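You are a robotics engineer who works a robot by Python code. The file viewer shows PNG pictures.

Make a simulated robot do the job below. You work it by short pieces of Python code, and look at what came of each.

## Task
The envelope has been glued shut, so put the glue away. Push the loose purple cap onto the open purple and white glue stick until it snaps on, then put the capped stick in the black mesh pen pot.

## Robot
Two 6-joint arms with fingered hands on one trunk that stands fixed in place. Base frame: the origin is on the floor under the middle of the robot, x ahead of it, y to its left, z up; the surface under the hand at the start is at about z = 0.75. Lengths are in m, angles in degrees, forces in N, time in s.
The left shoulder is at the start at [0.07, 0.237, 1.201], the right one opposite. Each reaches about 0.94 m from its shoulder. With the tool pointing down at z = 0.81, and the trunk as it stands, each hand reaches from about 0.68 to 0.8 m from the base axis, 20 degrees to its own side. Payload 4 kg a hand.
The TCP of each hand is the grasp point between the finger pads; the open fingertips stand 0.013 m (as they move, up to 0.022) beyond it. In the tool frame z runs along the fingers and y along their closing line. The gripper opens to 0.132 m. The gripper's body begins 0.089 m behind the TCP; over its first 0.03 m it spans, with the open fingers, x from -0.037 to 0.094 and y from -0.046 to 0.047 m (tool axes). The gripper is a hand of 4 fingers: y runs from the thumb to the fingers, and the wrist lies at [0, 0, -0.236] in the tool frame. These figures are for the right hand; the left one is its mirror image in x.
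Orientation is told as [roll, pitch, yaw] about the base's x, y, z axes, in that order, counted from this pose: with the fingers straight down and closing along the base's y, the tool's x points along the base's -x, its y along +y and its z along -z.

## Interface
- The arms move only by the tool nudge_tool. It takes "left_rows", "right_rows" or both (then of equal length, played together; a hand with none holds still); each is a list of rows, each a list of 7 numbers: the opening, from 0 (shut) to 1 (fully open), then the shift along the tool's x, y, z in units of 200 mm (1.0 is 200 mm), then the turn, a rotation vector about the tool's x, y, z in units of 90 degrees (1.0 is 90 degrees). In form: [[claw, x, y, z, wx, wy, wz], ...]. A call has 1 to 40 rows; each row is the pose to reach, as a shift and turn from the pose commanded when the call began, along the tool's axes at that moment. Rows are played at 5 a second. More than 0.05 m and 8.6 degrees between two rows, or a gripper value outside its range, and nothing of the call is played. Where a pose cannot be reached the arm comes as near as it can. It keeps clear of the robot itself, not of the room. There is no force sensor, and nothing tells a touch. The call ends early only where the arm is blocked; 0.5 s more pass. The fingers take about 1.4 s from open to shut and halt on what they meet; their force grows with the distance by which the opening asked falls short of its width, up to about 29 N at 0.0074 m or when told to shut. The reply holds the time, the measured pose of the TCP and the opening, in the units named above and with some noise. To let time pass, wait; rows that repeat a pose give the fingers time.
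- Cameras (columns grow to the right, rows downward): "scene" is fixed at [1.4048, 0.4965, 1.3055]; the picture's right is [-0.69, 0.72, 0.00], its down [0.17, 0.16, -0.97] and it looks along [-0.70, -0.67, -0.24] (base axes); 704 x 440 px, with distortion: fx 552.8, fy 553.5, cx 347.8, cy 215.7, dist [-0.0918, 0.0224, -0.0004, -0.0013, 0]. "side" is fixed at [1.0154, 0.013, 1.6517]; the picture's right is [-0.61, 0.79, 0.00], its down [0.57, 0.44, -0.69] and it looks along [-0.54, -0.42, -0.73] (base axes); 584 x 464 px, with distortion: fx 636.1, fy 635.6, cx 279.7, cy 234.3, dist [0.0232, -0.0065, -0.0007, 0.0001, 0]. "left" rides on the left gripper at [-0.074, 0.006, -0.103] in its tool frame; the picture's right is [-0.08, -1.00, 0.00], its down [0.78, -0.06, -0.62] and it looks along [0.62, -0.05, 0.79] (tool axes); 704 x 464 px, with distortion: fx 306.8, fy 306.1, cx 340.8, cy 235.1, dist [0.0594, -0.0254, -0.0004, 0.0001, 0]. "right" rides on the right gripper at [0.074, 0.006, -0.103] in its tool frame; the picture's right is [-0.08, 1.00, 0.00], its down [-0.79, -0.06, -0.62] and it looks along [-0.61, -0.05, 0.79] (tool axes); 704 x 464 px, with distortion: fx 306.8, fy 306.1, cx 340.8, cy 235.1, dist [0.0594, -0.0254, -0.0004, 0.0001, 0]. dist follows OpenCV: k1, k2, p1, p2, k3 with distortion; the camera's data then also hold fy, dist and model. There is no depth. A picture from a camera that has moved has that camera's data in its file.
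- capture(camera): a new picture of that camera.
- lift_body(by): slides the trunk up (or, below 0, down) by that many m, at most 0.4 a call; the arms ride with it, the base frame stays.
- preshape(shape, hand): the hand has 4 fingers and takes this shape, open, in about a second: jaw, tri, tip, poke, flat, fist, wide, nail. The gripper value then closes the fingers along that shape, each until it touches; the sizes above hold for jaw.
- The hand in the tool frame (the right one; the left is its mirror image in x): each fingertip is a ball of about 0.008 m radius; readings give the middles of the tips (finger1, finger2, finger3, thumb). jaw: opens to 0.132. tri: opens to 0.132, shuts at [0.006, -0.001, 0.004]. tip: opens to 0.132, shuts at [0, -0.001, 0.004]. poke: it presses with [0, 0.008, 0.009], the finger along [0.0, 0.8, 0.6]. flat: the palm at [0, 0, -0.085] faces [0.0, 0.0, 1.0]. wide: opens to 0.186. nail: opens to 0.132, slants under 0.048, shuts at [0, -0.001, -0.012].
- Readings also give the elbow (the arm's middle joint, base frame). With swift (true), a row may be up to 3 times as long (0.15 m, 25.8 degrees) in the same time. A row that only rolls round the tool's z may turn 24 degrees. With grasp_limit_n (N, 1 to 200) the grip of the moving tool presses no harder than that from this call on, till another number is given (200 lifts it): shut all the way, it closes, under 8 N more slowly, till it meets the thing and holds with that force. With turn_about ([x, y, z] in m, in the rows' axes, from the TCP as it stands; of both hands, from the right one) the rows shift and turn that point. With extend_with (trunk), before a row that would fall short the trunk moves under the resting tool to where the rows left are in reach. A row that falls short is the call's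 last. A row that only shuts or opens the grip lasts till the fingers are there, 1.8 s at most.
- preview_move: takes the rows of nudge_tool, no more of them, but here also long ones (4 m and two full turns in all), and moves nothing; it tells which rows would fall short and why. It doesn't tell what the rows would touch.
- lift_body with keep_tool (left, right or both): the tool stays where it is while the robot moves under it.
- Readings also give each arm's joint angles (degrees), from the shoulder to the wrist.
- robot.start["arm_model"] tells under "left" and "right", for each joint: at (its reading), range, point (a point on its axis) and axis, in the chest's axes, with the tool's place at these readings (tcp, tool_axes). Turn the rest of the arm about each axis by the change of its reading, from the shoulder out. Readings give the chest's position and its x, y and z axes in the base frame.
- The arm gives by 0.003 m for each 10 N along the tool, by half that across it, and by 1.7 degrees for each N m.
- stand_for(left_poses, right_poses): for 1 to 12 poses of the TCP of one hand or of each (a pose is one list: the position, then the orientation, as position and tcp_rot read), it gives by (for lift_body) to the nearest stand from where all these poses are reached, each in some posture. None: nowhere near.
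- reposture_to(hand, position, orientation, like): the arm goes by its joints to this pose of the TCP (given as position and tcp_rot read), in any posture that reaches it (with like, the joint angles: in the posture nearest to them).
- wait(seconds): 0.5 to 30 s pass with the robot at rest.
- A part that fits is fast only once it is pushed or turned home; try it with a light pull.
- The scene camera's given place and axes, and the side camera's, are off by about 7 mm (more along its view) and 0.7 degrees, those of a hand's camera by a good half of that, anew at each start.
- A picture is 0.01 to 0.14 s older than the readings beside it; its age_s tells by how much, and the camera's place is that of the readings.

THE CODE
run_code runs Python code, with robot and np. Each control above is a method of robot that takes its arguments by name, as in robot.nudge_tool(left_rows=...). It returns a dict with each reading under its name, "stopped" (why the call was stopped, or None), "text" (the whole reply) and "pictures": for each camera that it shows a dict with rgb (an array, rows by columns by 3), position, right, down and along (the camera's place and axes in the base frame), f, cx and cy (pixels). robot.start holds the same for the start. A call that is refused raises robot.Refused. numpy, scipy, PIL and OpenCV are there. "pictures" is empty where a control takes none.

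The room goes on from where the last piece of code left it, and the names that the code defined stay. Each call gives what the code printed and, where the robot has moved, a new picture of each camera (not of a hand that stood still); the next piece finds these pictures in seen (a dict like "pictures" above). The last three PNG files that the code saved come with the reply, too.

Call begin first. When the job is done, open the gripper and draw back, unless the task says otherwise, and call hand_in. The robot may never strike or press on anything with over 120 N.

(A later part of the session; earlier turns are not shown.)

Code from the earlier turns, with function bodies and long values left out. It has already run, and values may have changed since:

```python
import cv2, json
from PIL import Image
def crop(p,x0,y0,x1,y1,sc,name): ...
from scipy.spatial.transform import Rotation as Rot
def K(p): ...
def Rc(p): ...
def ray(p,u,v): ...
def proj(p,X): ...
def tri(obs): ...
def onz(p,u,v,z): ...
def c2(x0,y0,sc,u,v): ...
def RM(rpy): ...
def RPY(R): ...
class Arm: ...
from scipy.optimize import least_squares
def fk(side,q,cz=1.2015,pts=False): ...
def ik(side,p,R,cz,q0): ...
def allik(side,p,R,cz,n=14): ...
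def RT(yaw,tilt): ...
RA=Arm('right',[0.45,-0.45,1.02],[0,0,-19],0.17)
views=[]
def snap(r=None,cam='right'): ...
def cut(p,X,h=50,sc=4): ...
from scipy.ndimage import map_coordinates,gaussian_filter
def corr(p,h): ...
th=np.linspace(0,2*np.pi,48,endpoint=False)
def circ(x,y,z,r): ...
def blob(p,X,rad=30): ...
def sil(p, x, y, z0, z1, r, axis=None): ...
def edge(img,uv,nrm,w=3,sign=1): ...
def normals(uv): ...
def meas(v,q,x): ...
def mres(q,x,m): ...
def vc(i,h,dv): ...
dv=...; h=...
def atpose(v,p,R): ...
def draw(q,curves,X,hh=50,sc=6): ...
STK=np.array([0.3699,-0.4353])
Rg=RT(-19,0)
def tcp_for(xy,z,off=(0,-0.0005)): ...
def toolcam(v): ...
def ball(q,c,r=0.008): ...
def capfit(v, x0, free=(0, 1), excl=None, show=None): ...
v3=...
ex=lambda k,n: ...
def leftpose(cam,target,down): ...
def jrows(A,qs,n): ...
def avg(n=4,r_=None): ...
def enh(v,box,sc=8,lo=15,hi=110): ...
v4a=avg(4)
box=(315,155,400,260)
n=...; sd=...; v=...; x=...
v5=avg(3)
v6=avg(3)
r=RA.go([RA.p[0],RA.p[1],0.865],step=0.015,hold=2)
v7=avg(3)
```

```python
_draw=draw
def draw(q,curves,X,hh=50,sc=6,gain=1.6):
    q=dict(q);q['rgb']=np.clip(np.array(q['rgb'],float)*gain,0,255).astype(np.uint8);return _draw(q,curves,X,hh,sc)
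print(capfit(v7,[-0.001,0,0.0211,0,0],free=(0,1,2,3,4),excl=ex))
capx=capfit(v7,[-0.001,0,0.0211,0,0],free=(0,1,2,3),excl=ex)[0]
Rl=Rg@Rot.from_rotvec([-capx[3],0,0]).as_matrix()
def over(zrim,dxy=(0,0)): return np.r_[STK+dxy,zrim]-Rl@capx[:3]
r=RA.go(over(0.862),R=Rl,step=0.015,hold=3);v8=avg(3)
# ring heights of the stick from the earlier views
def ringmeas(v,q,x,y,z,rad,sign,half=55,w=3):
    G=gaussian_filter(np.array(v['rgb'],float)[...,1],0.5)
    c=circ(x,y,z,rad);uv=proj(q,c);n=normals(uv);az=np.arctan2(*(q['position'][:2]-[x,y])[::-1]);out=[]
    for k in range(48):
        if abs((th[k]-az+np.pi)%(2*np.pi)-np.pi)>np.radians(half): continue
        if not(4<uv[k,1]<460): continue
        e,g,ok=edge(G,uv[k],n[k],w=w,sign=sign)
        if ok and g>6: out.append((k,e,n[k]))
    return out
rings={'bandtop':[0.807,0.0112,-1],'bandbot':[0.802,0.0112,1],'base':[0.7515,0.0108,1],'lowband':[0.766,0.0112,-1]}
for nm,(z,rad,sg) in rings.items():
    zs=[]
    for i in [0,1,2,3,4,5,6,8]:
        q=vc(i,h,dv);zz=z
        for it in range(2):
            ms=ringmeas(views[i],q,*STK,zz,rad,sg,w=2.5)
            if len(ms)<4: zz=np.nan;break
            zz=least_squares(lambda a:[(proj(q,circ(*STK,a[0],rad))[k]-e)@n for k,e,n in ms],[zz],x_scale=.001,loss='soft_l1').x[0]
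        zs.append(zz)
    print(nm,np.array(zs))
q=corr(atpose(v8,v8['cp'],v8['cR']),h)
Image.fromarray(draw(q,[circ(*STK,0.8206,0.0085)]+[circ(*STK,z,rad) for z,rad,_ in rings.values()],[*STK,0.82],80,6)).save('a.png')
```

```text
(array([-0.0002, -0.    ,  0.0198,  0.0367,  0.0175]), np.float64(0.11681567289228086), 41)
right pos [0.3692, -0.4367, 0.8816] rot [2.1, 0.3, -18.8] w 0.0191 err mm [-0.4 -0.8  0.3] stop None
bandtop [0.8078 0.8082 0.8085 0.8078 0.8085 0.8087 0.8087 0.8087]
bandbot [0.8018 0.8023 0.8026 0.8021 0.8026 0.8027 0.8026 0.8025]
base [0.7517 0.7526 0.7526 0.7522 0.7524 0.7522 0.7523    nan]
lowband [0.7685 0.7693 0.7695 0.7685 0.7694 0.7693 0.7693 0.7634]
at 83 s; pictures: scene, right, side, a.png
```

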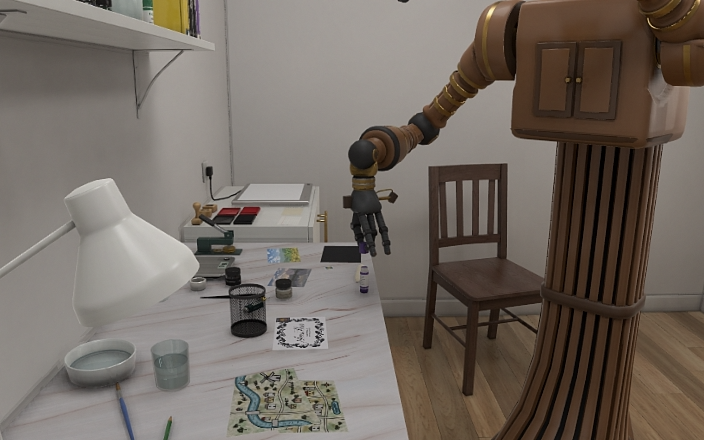

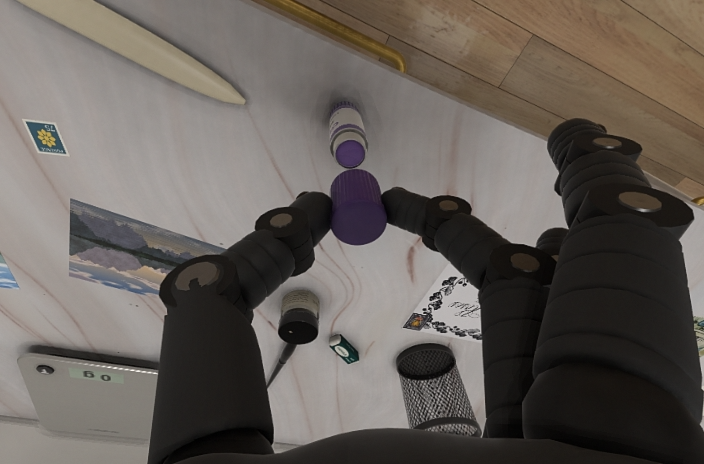

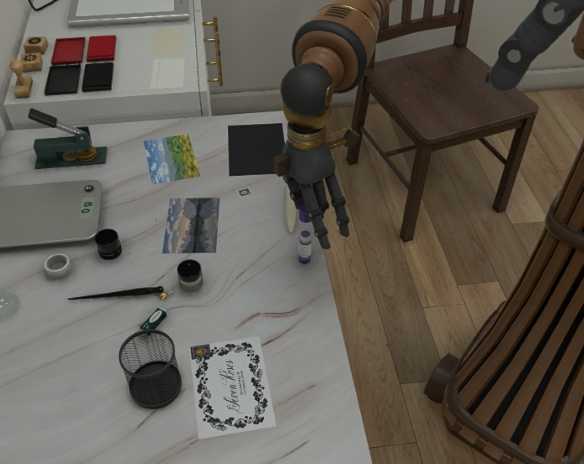

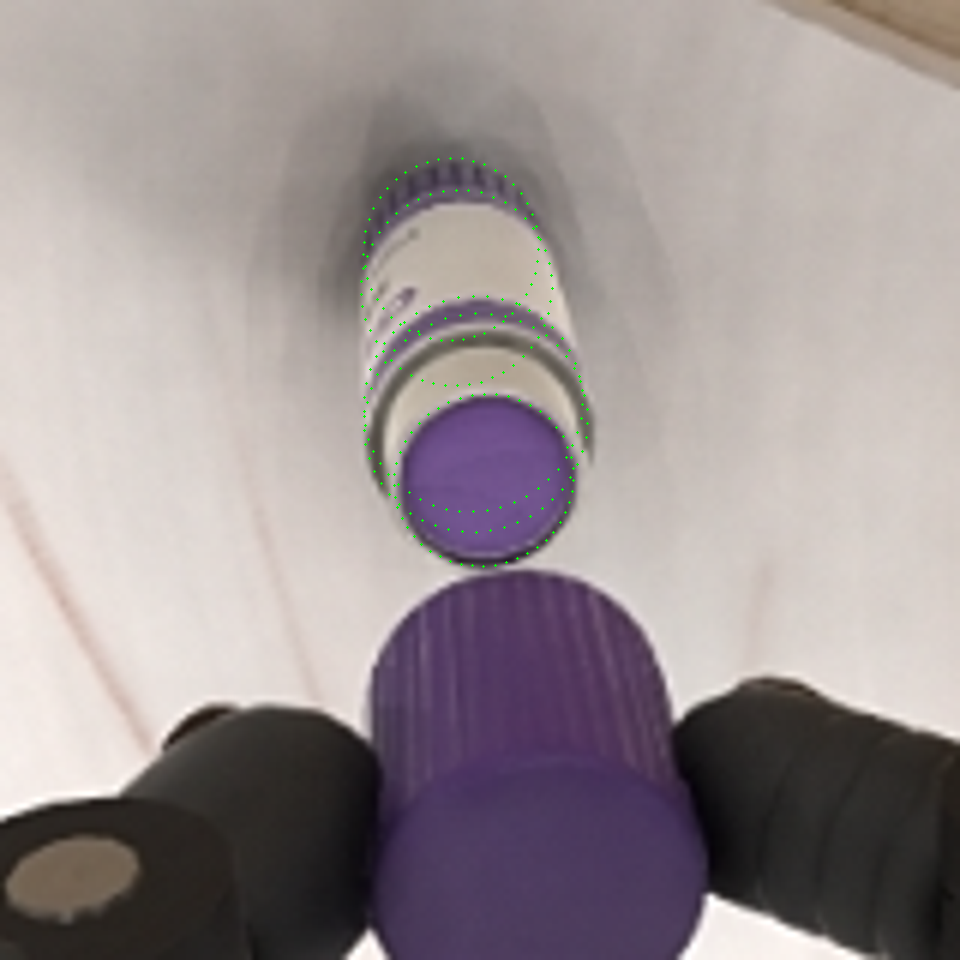

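```python
rings={'glue':[0.8206,0.0085,1,70],'bandtop':[0.8083,0.0112,-1,60],'bandbot':[0.8023,0.0112,1,60],'lowband':[0.7691,0.0112,-1,55]}
def rel(v,use=None,show=None,cx=None,freez=False):
    cx=capx if cx is None else cx
    p=(v['cp']+v['tp'])/2;R=Rot.from_matrix([v['cR'],v['tR']]).mean().as_matrix()
    q=corr(atpose(v,p,R),h);s=np.r_[STK,0.]
    rim=p+R@cx[:3];Rc_=R@Rot.from_rotvec([cx[3],cx[4],0]).as_matrix()
    cp=np.r_[circ(0,0,0,0.01125),circ(0,0,-0.0255,0.01125)]@Rc_.T+rim
    hull=cv2.convexHull(proj(q,cp).astype(np.float32))
    for it in range(3):
        ms=[]
        for nm,(z,rad,sg,half) in rings.items():
            if use and nm not in use: continue
            ms+=[(z,rad,*m) for m in ringmeas(v,q,s[0],s[1],z+s[2],rad,sg,half,w=3 if it==0 else 2) if cv2.pointPolygonTest(hull,tuple(map(float,m[1])),True)<-2.0]
        def f(a): return [(proj(q,circ(a[0],a[1],z+(a[2] if freez else 0),rad)[k])[0]-e)@n for z,rad,k,e,n in ms]+[a[2]*1e-3]
        so=least_squares(f,s,x_scale=.001,loss='soft_l1',f_scale=.4);s=so.x
    d=Rg.T@np.r_[s[:2]-rim[:2],0]
    print('stick-cap (tool x,y) mm',np.round(d[:2]*1000,2),'rim z',round(rim[2]-s[2],4),'stick',s,'n',len(ms),'sd',round(np.std(so.fun),2))
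    if show: Image.fromarray(draw(q,[circ(s[0],s[1],z+s[2],rad) for z,rad,_,_ in rings.values()]+[cp],[*STK,0.82],65,7)).save(show)
    return np.r_[s[:2]-rim[:2],0]
rel(v8);rel(v8,freez=True)
r=RA.go(over(0.84),step=0.01,hold=3);v=avg(2);rel(v);rel(v,freez=True)
r=RA.go(over(0.826),step=0.005,hold=3);v=avg(3);d=rel(v,show='a.png');rel(v,freez=True)
ex2=lambda k,n: (abs(n[0])>0.93 and k<48)
print(capfit(v,capx,free=(0,1,3),excl=ex2))
```

```text
stick-cap (tool x,y) mm [-0.14  0.29] rim z 0.8621 stick [ 0.3699 -0.4354  0.    ] n 66 sd 0.16
stick-cap (tool x,y) mm [-0.2   0.29] rim z 0.8623 stick [ 0.3699 -0.4354 -0.0002] n 66 sd 0.16
right pos [0.3689, -0.4366, 0.8594] rot [2.1, 0.2, -18.8] w 0.0191 err mm [-0.7 -0.7  0.1] stop None
stick-cap (tool x,y) mm [-0.28  0.66] rim z 0.84 stick [ 0.37   -0.4351  0.    ] n 65 sd 0.65
stick-cap (tool x,y) mm [-0.87  0.69] rim z 0.8416 stick [ 0.3706 -0.4352 -0.0016] n 65 sd 0.61
right pos [0.3696, -0.4358, 0.8458] rot [2.1, 0.3, -18.8] w 0.0191 err mm [-0.   0.1  0.5] stop None
stick-cap (tool x,y) mm [0.   0.99] rim z 0.8262 stick [ 0.3702 -0.4343  0.    ] n 47 sd 0.15
stick-cap (tool x,y) mm [0.6  0.94] rim z 0.8247 stick [ 0.3696 -0.4341  0.0015] n 47 sd 0.12
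(array([0.    , 0.0001, 0.0193, 0.0182, 0.    ]), np.float64(0.7121128766430843), 41)
at 87 s; pictures: scene, right, side, a.png
```

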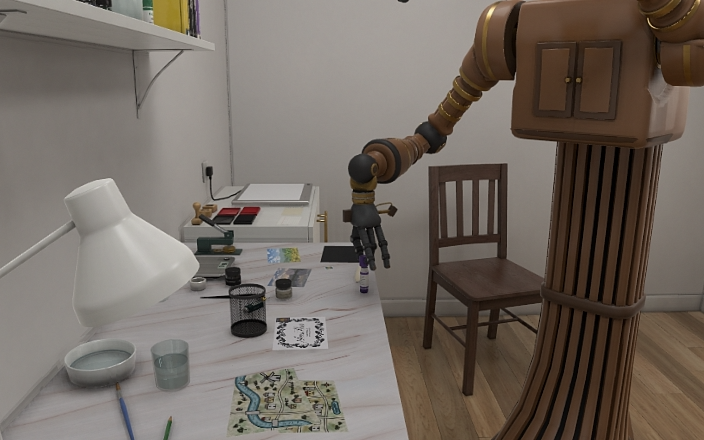

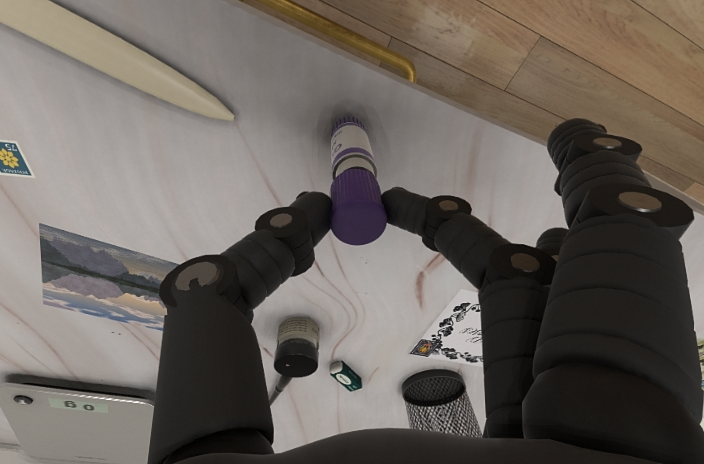

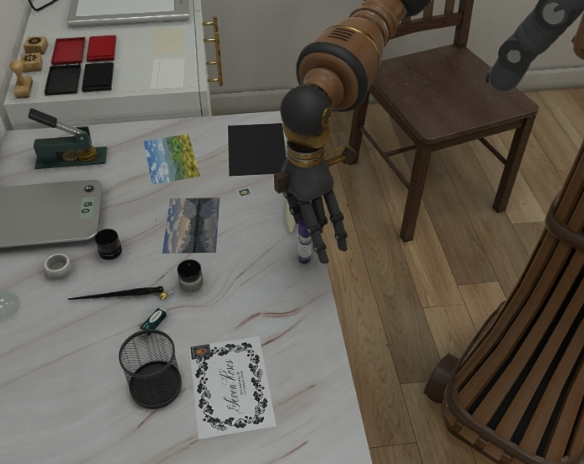

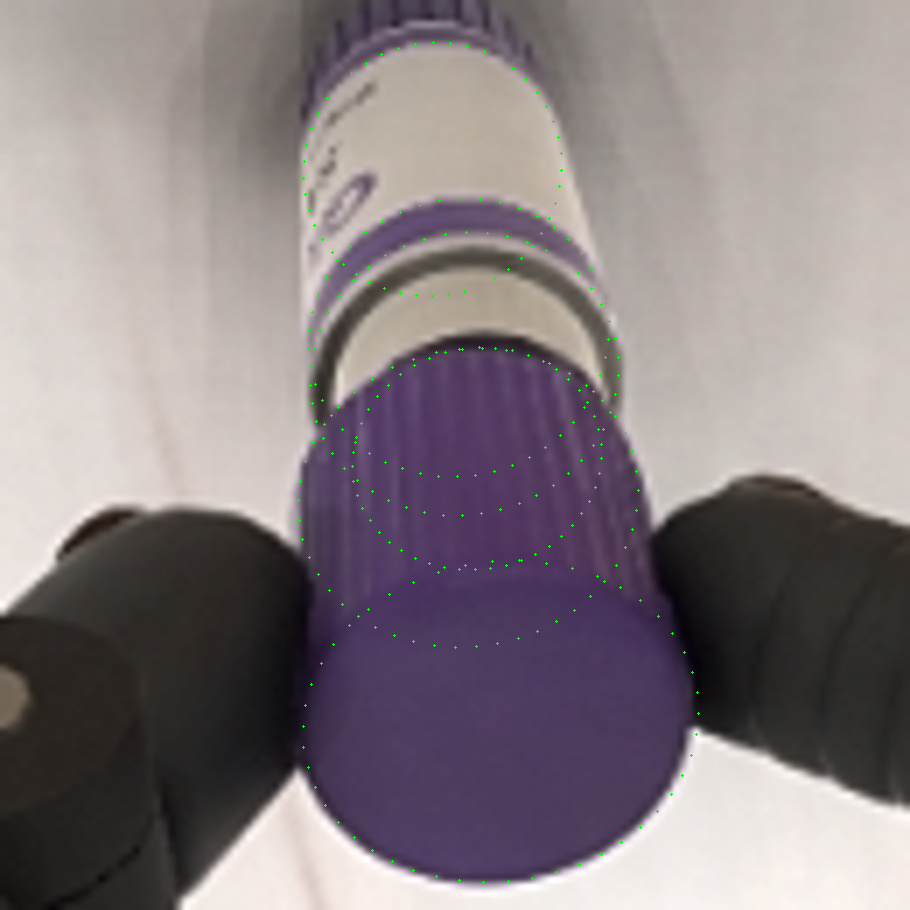

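```python
r=RA.go(RA.p+Rg@[0.0002,0.0009,0.002],hold=3);v=avg(3);d=rel(v,use=['bandtop','bandbot','lowband'],show='a.png');d2=rel(v,use=['bandtop','bandbot','lowband'],freez=True)
for it in range(4):
    dd=(d*2+d2)/3
    if np.linalg.norm(dd)<0.0004: break
    r=RA.go(RA.p+0.7*dd,hold=3);v=avg(3);d=rel(v,use=['bandtop','bandbot','lowband'],show='a.png');d2=rel(v,use=['bandtop','bandbot','lowband'],freez=True)
def fixed(name):
    a=robot.capture(camera='side')['pictures']['side'];b=robot.capture(camera='scene')['pictures']['scene']
    A=Image.fromarray(a['rgb']).crop((275,200,335,275)).resize((720,900),Image.BICUBIC);B=Image.fromarray(b['rgb']).crop((344,248,384,298)).resize((720,900),Image.BICUBIC)
    Image.fromarray(np.clip(np.hstack([A,B])*1.4,0,255).astype(np.uint8)).save(name)
fixed('b.png')
```

```text
right pos [0.3688, -0.4345, 0.8424] rot [2.1, 0.2, -18.8] w 0.0191 err mm [-0.9  0.5 -0.9] stop None
stick-cap (tool x,y) mm [-0.53 -0.49] rim z 0.8235 stick [ 0.3699 -0.4347  0.    ] n 47 sd 0.14
stick-cap (tool x,y) mm [-0.58 -0.48] rim z 0.8237 stick [ 0.3699 -0.4348 -0.0001] n 47 sd 0.14
right pos [0.3688, -0.4344, 0.8424] rot [2.1, 0.2, -18.8] w 0.0191 err mm [-1.2  1.1 -0.9] stop None
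stick-cap (tool x,y) mm [-0.54 -0.52] rim z 0.8235 stick [ 0.37   -0.4349  0.    ] n 47 sd 0.14
stick-cap (tool x,y) mm [-0.48 -0.53] rim z 0.8234 stick [ 0.3699 -0.4349  0.0001] n 47 sd 0.14
right pos [0.3701, -0.4367, 0.8436] rot [2.1, 0.3, -18.8] w 0.0191 err mm [-0.1 -0.8  0.3] stop None
stick-cap (tool x,y) mm [0.24 0.81] rim z 0.8241 stick [ 0.3704 -0.4348  0.    ] n 47 sd 0.21
stick-cap (tool x,y) mm [0.58 0.78] rim z 0.8233 stick [ 0.3701 -0.4347  0.0009] n 47 sd 0.19
right pos [0.3702, -0.4351, 0.8445] rot [2.1, 0.2, -18.8] w 0.0191 err mm [0.1 0.2 1.2] stop None
stick-cap (tool x,y) mm [ 0.16 -0.53] rim z 0.8246 stick [ 0.3701 -0.435   0.    ] n 47 sd 0.17
stick-cap (tool x,y) mm [ 0.37 -0.55] rim z 0.824 stick [ 0.3699 -0.435   0.0006] n 47 sd 0.15
right pos [0.3705, -0.4353, 0.8428] rot [2.1, 0.3, -18.8] w 0.0191 err mm [ 0.6  0.3 -0.5] stop None
stick-cap (tool x,y) mm [0.12 0.35] rim z 0.8237 stick [ 0.3704 -0.4344  0.    ] n 47 sd 0.16
stick-cap (tool x,y) mm [-0.16  0.39] rim z 0.8245 stick [ 0.3707 -0.4345 -0.0007] n 47 sd 0.15
at 97 s; pictures: scene, side, a.png, b.png
```

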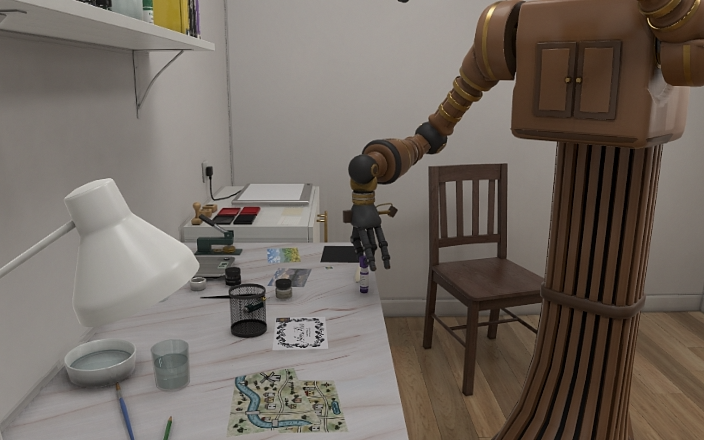

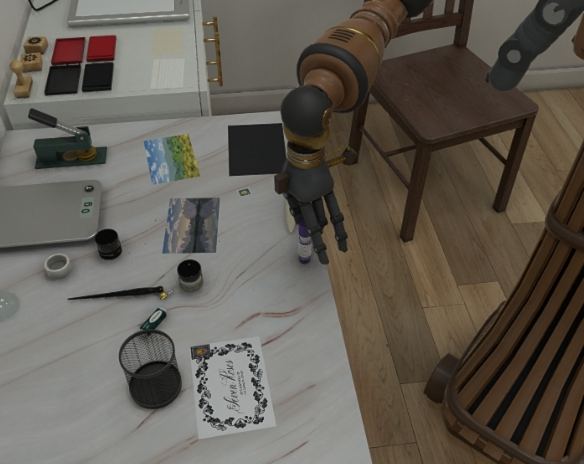

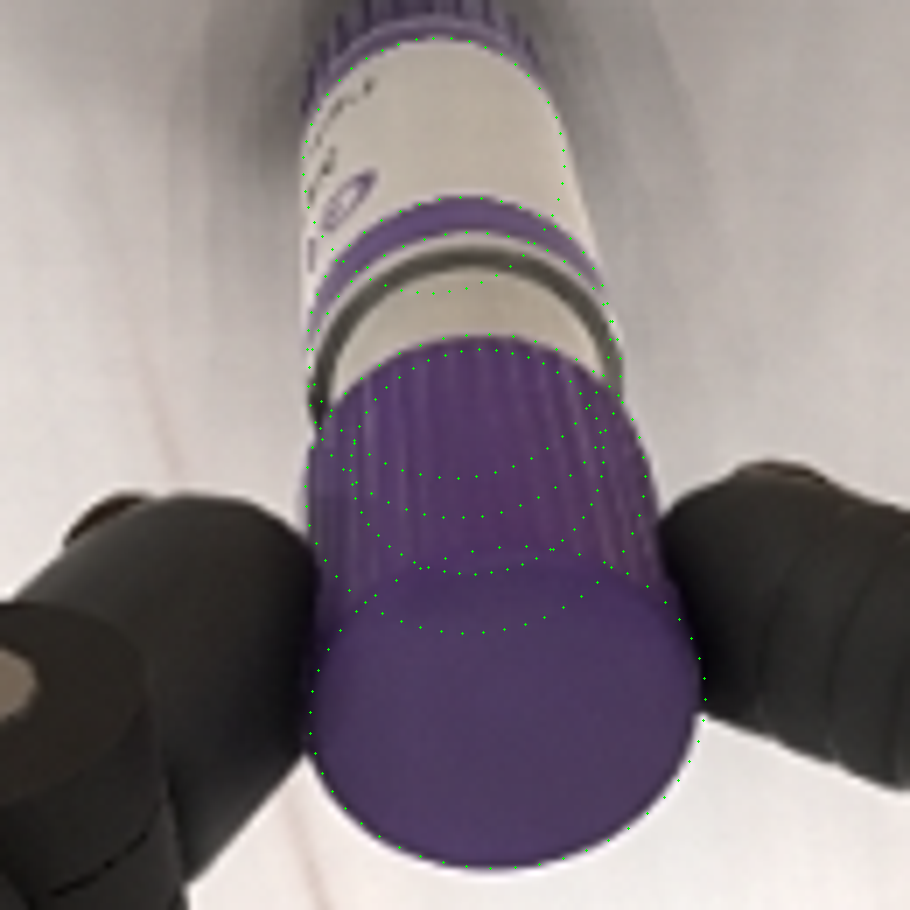

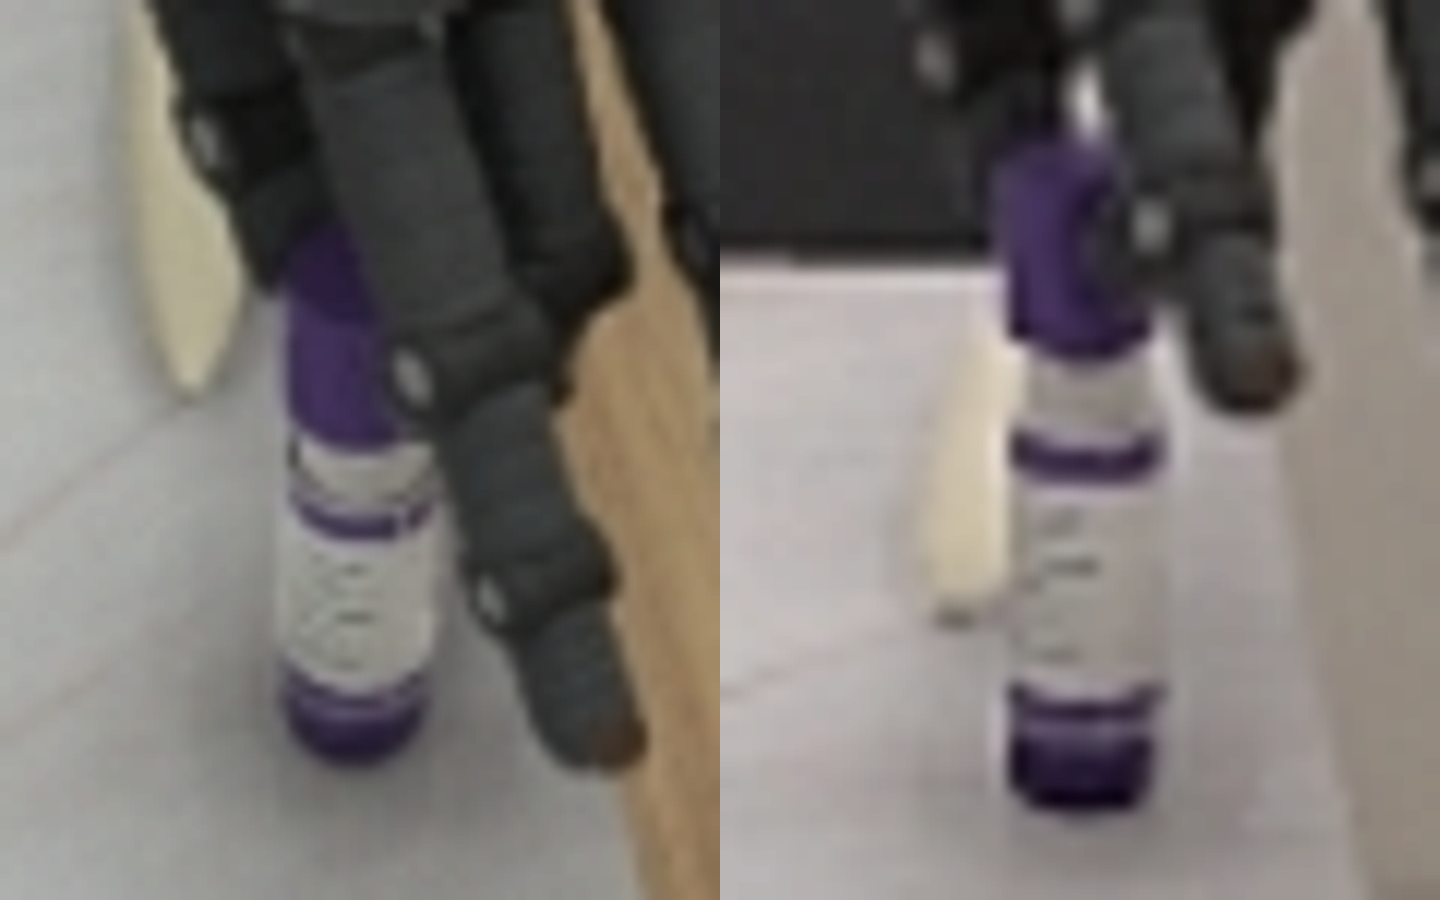

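```python
U=['bandtop','bandbot','lowband']
ims=[]
for k in range(3):
    r=RA.go(RA.p+Rg@[0.0001,0.0,0.002],n=2,hold=2);v=avg(2);d=rel(v,use=U);rel(v,use=U,freez=True)
    c=capfit(v,capx,free=(0,1,3),excl=ex2);print(c)
    ims.append(enh(v,(315,105,400,255),6,10,170))
    if abs(c[0][0]-capx[0])>0.0008 or np.linalg.norm(d)>0.0016: print('check');break
Image.fromarray(np.hstack(ims)).save('a.png');fixed('b.png')
```

```text
right pos [0.3701, -0.436, 0.8411] rot [2.1, 0.2, -18.8] w 0.0191 err mm [ 0.3 -0.4 -0.2] stop None
stick-cap (tool x,y) mm [-0.24  0.1 ] rim z 0.8219 stick [ 0.3704 -0.4351  0.    ] n 47 sd 0.15
stick-cap (tool x,y) mm [-0.24  0.1 ] rim z 0.8219 stick [ 0.3705 -0.4351 -0.    ] n 47 sd 0.16
(array([-0.0001, -0.0001,  0.0193,  0.0248,  0.    ]), np.float64(0.3599283352133098), 40)
right pos [0.3704, -0.4362, 0.8392] rot [2.1, 0.3, -18.8] w 0.0196 err mm [ 0.7 -0.6 -0.1] stop None
stick-cap (tool x,y) mm [-0.29 -0.1 ] rim z 0.8199 stick [ 0.3705 -0.4354  0.    ] n 47 sd 0.2
stick-cap (tool x,y) mm [ 0.57 -0.16] rim z 0.8178 stick [ 0.3697 -0.4352  0.0021] n 47 sd 0.14
(array([-0.0001,  0.    ,  0.0193,  0.0132,  0.    ]), np.float64(0.34170744885647847), 39)
right pos [0.3698, -0.4345, 0.8376] rot [2.1, 0.2, -18.8] w 0.0196 err mm [0.2 1.  0.3] stop None
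stick-cap (tool x,y) mm [-0.06 -0.22] rim z 0.8181 stick [ 0.3699 -0.4346  0.    ] n 47 sd 0.24
stick-cap (tool x,y) mm [ 1.07 -0.29] rim z 0.8154 stick [ 0.3688 -0.4343  0.0028] n 47 sd 0.12
(array([-0.0001,  0.    ,  0.0193,  0.013 ,  0.    ]), np.float64(0.3080127503077674), 39)
at 101 s; pictures: scene, right, side, a.png, b.png
```

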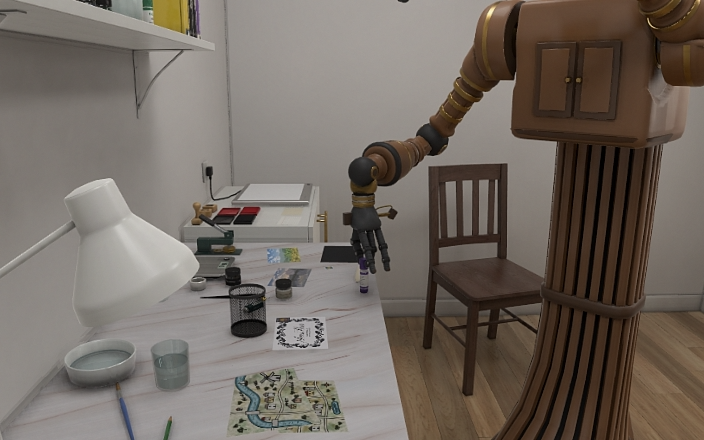

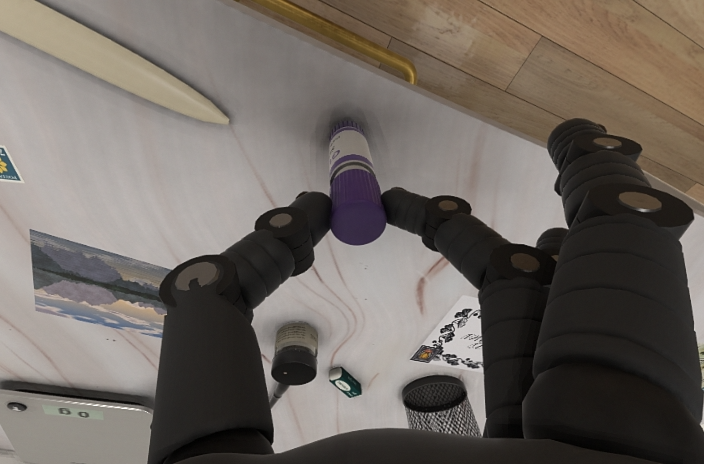

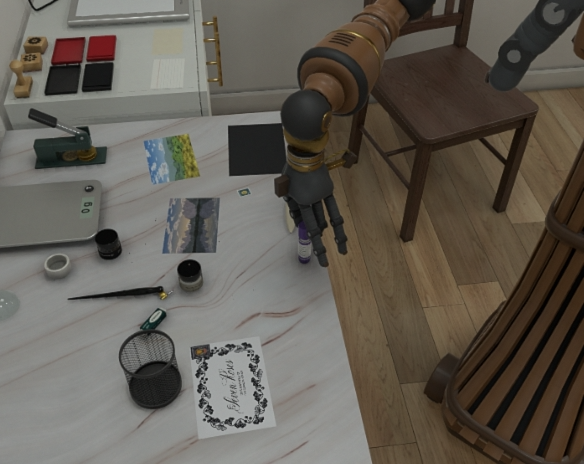

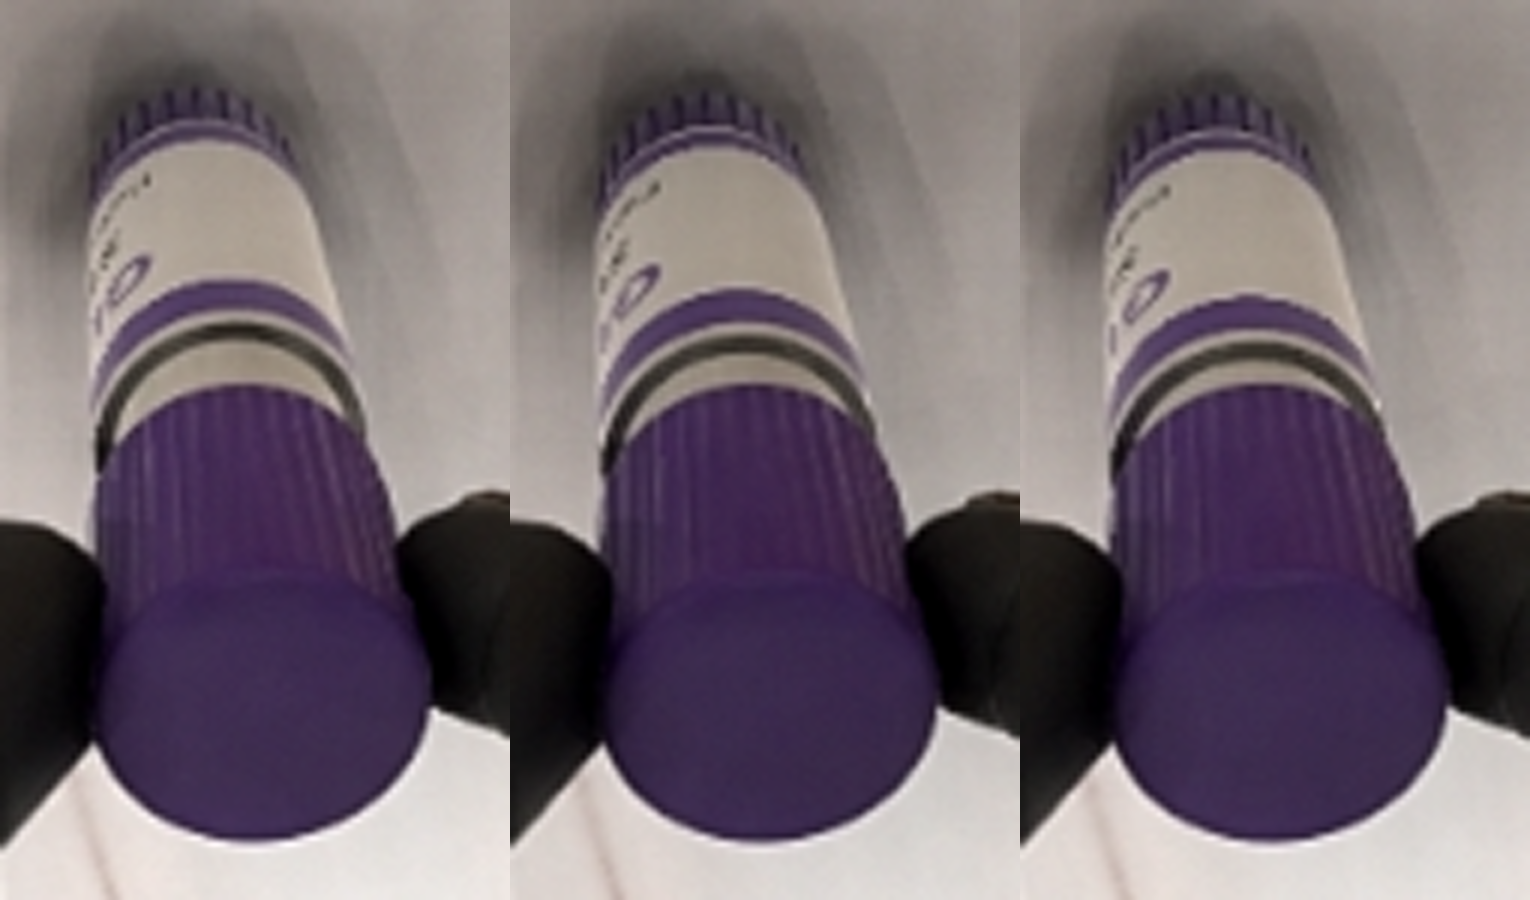

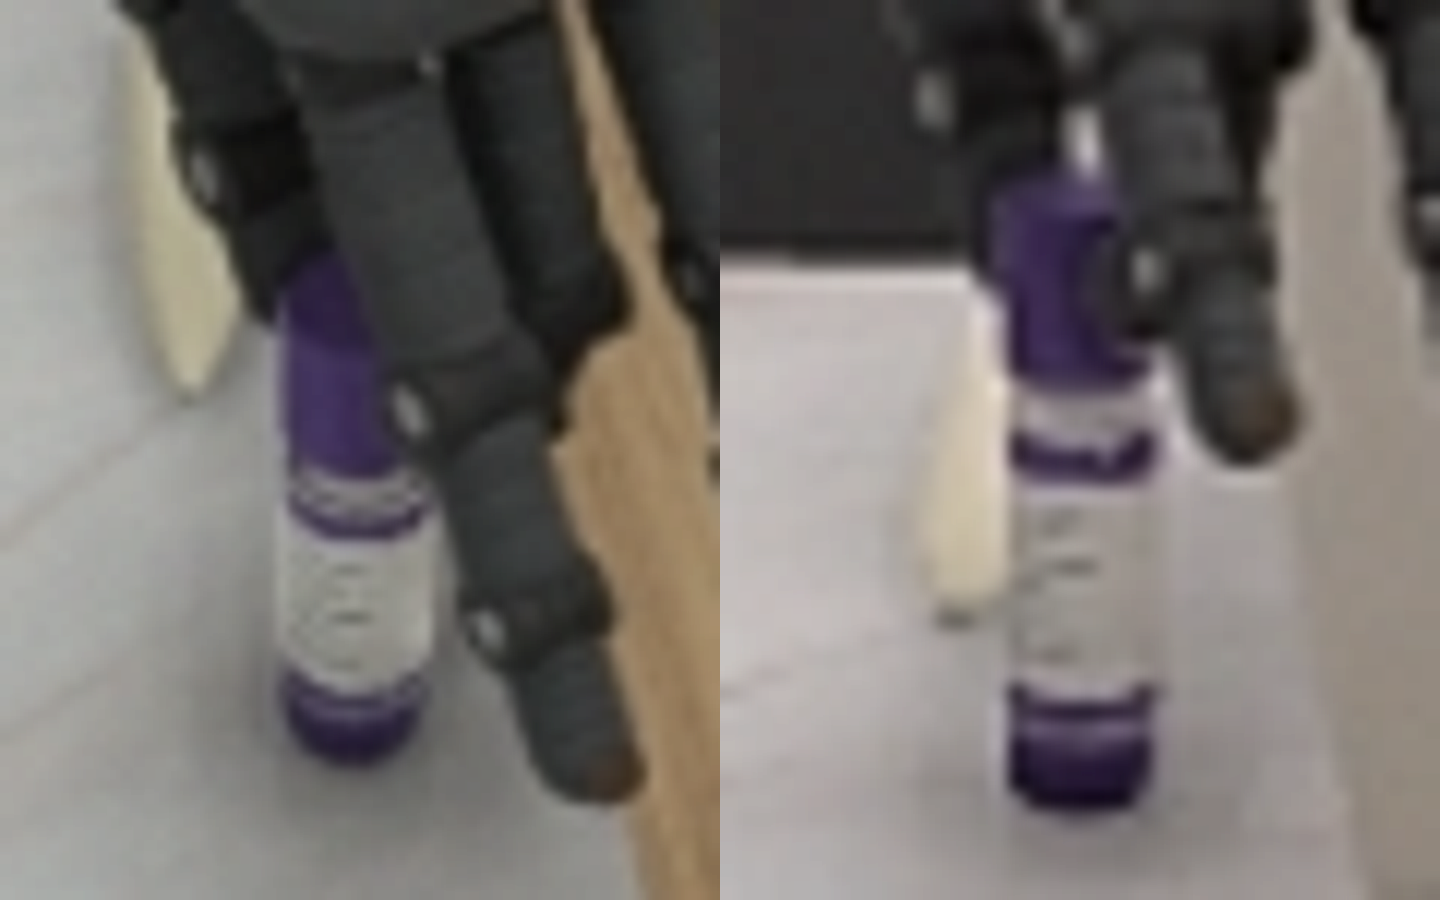

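```python
ims=[]
for k in range(3):
    r=RA.go(RA.p+Rg@[0.0007 if k==0 else 0,0.0,0.002],n=2,hold=2);v=avg(2);d=rel(v,use=U[1:]);rel(v,use=U[1:],freez=True)
    c=capfit(v,capx,free=(0,1,3),excl=lambda k,n:k<48);print(c,v['tips'][1],v['tips'][3])
    ims.append(enh(v,(315,105,400,255),6,10,170))
Image.fromarray(np.hstack(ims)).save('a.png');fixed('b.png')
```

```text
right pos [0.3698, -0.4357, 0.8352] rot [2.1, 0.3, -18.8] w 0.0196 err mm [ 0.9 -0.4 -0.1] stop None
stick-cap (tool x,y) mm [-0.74  0.44] rim z 0.8159 stick [ 0.3704 -0.4347  0.    ] n 31 sd 0.13
stick-cap (tool x,y) mm [-0.61  0.44] rim z 0.8156 stick [ 0.3703 -0.4346  0.0003] n 31 sd 0.13
(array([-0.0002, -0.0003,  0.0193,  0.0272,  0.    ]), np.float64(0.09768068670457457), 23) [0.0001, 0.0165, 0.0039] [0.0004, -0.0182, 0.0029]
right pos [0.3693, -0.4347, 0.8327] rot [2.1, 0.3, -18.8] w 0.0196 err mm [ 0.4  0.6 -0.6] stop None
stick-cap (tool x,y) mm [-0.44  0.29] rim z 0.8137 stick [ 0.3699 -0.4342  0.    ] n 31 sd 0.1
stick-cap (tool x,y) mm [-0.53  0.29] rim z 0.8139 stick [ 0.3699 -0.4342 -0.0002] n 31 sd 0.1
(array([-0.0002, -0.0002,  0.0193,  0.0256,  0.    ]), np.float64(0.09911760606718077), 23) [0.0001, 0.0165, 0.0039] [0.0004, -0.0182, 0.0029]
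right pos [0.3689, -0.4362, 0.8323] rot [2.1, 0.2, -18.8] w 0.0196 err mm [-0.  -0.9  1. ] stop None
stick-cap (tool x,y) mm [-1.19  0.07] rim z 0.8125 stick [ 0.3703 -0.4354  0.    ] n 31 sd 0.14
stick-cap (tool x,y) mm [-1.21  0.09] rim z 0.8126 stick [ 0.3703 -0.4354 -0.0001] n 31 sd 0.15
(array([-0.0002, -0.0003,  0.0193,  0.0283,  0.    ]), np.float64(0.11604131277906964), 23) [0.0001, 0.0165, 0.0039] [0.0004, -0.0182, 0.0029]
at 105 s; pictures: scene, right, side, a.png, b.png
```

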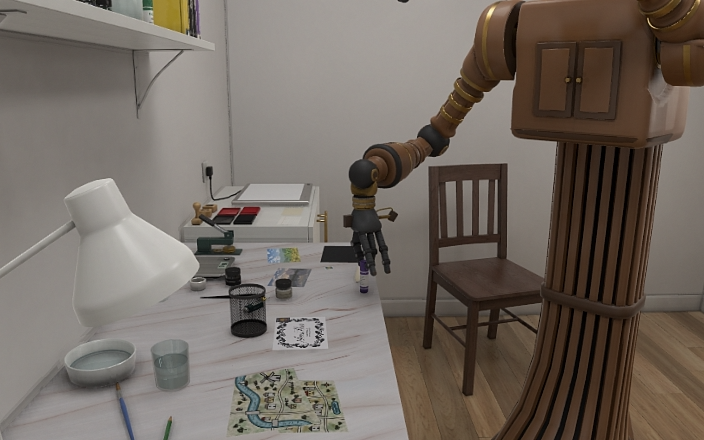

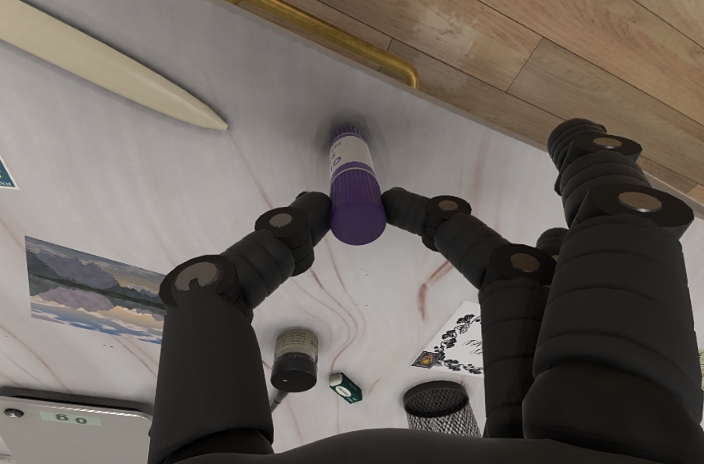

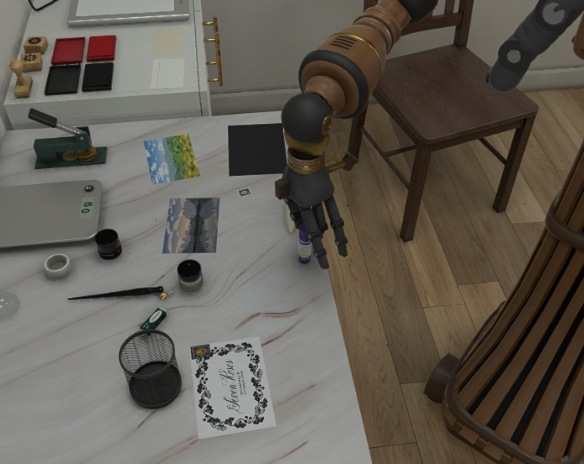

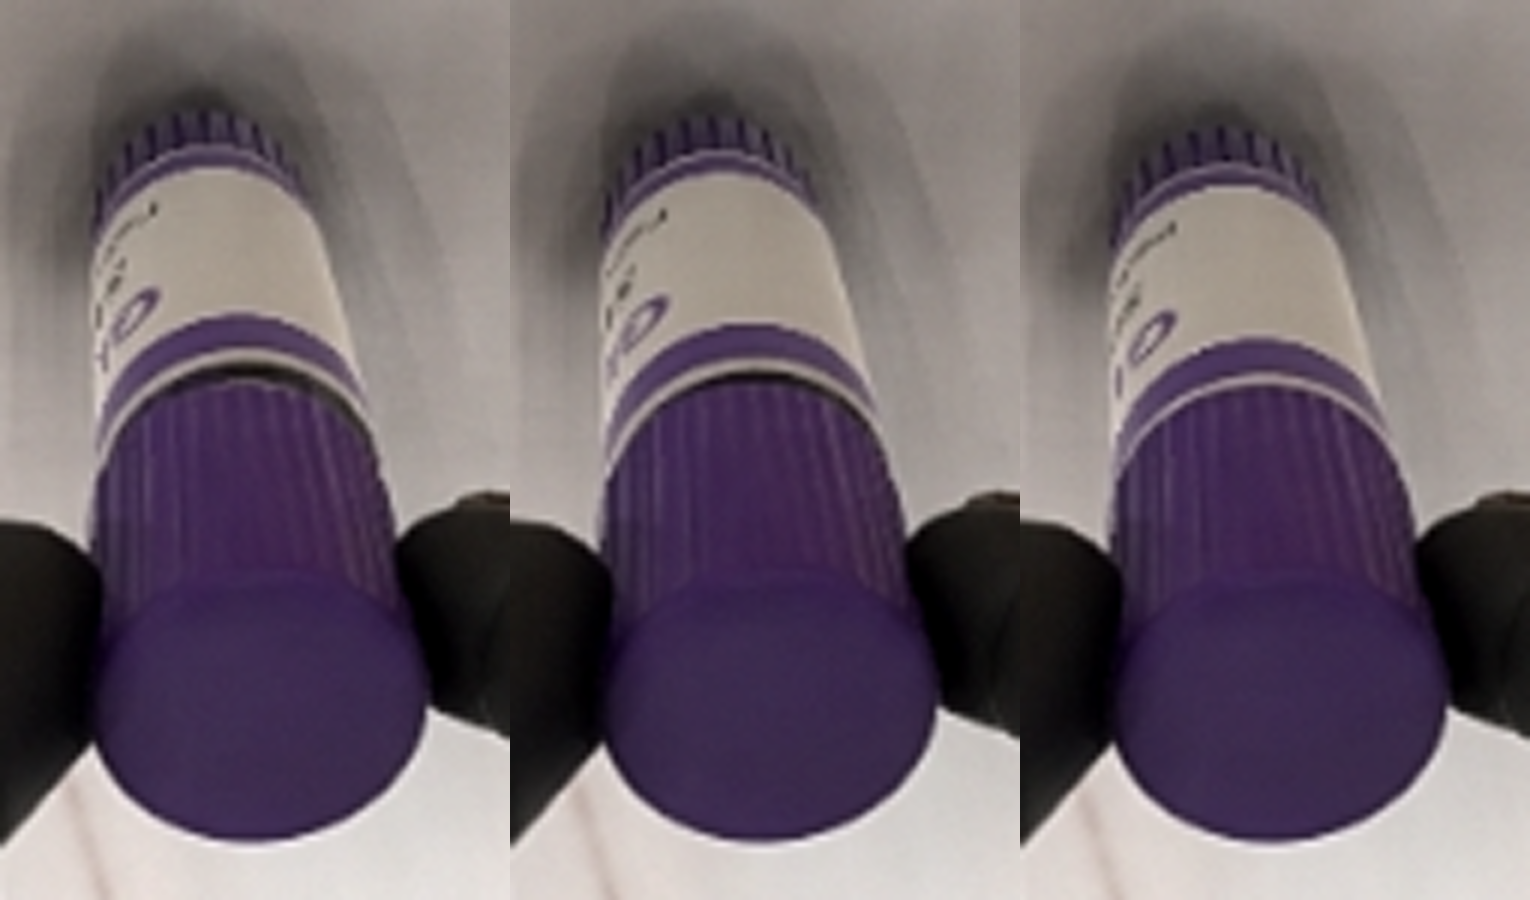

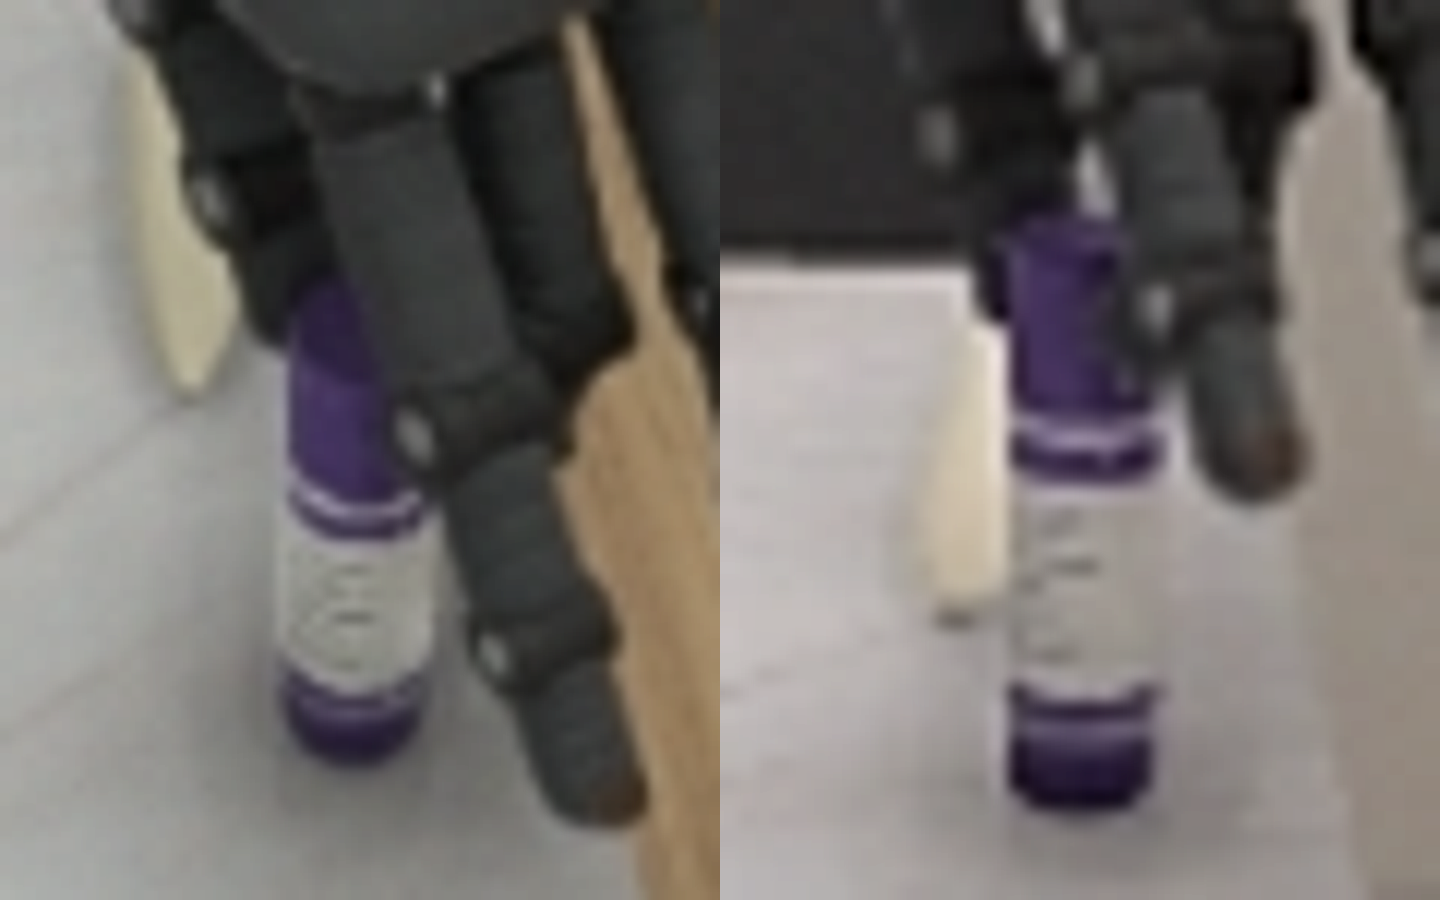

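```python
r=RA.go(RA.p+Rg@[-0.0006,0,0],hold=3,grasp_limit_n=22)
ims=[]
for k in range(4):
    if k: r=RA.go(RA.p+Rg@[0,0.0,0.002],n=2,hold=2)
    v=avg(2);d=rel(v,use=U[1:])
    c=capfit(v,capx,free=(0,1,3),excl=lambda k,n:k<48);print(c,v['tips'][1],v['tips'][3])
    ims.append(enh(v,(315,105,400,255),5,10,170))
    if abs(c[0][0]-capx[0])>0.002: print('slip');break
Image.fromarray(np.hstack(ims)).save('a.png');fixed('b.png')
```

```text
right pos [0.3694, -0.4362, 0.8307] rot [2.1, 0.2, -18.8] w 0.0195 err mm [-0.1 -0.7 -0.6] stop None
stick-cap (tool x,y) mm [-0.36  0.04] rim z 0.8117 stick [ 0.37   -0.4353  0.    ] n 31 sd 0.32
(array([-0.0004, -0.0004,  0.0193,  0.0298,  0.    ]), np.float64(0.10386257991304966), 23) [0.0001, 0.0165, 0.0039] [0.0004, -0.0182, 0.0029]
right pos [0.3687, -0.4351, 0.831] rot [2.1, 0.2, -18.8] w 0.0193 err mm [-0.8  0.4  1.7] stop None
stick-cap (tool x,y) mm [-0.43  0.03] rim z 0.8108 stick [ 0.3698 -0.4348  0.    ] n 31 sd 0.2
(array([-0.0008, -0.0002,  0.0193,  0.0305,  0.    ]), np.float64(0.0869263379816032), 23) [0.0001, 0.0165, 0.0039] [0.0004, -0.0182, 0.0029]
right pos [0.37, -0.4342, 0.8294] rot [2.0, 0.1, -18.9] w 0.0194 err mm [0.5 1.3 2.1] stop None
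stick-cap (tool x,y) mm [ 0.54 -0.13] rim z 0.809 stick [ 0.3695 -0.4342  0.    ] n 31 sd 0.19
(array([-0.0012,  0.0002,  0.0193,  0.017 ,  0.    ]), np.float64(0.08589443858574042), 25) [0.0001, 0.0165, 0.0039] [0.0004, -0.0182, 0.0029]
right pos [0.3693, -0.4342, 0.8299] rot [2.0, 0.1, -18.9] w 0.0198 err mm [-0.2  1.3  4.6] stop None
stick-cap (tool x,y) mm [ 0.43 -0.09] rim z 0.8083 stick [ 0.3692 -0.4342  0.    ] n 31 sd 0.14
(array([-0.0016, -0.0001,  0.0193,  0.0382,  0.    ]), np.float64(0.1397839655786299), 24) [0.0001, 0.0165, 0.0039] [0.0004, -0.0182, 0.0029]
at 111 s; pictures: scene, side, a.png, b.png
```

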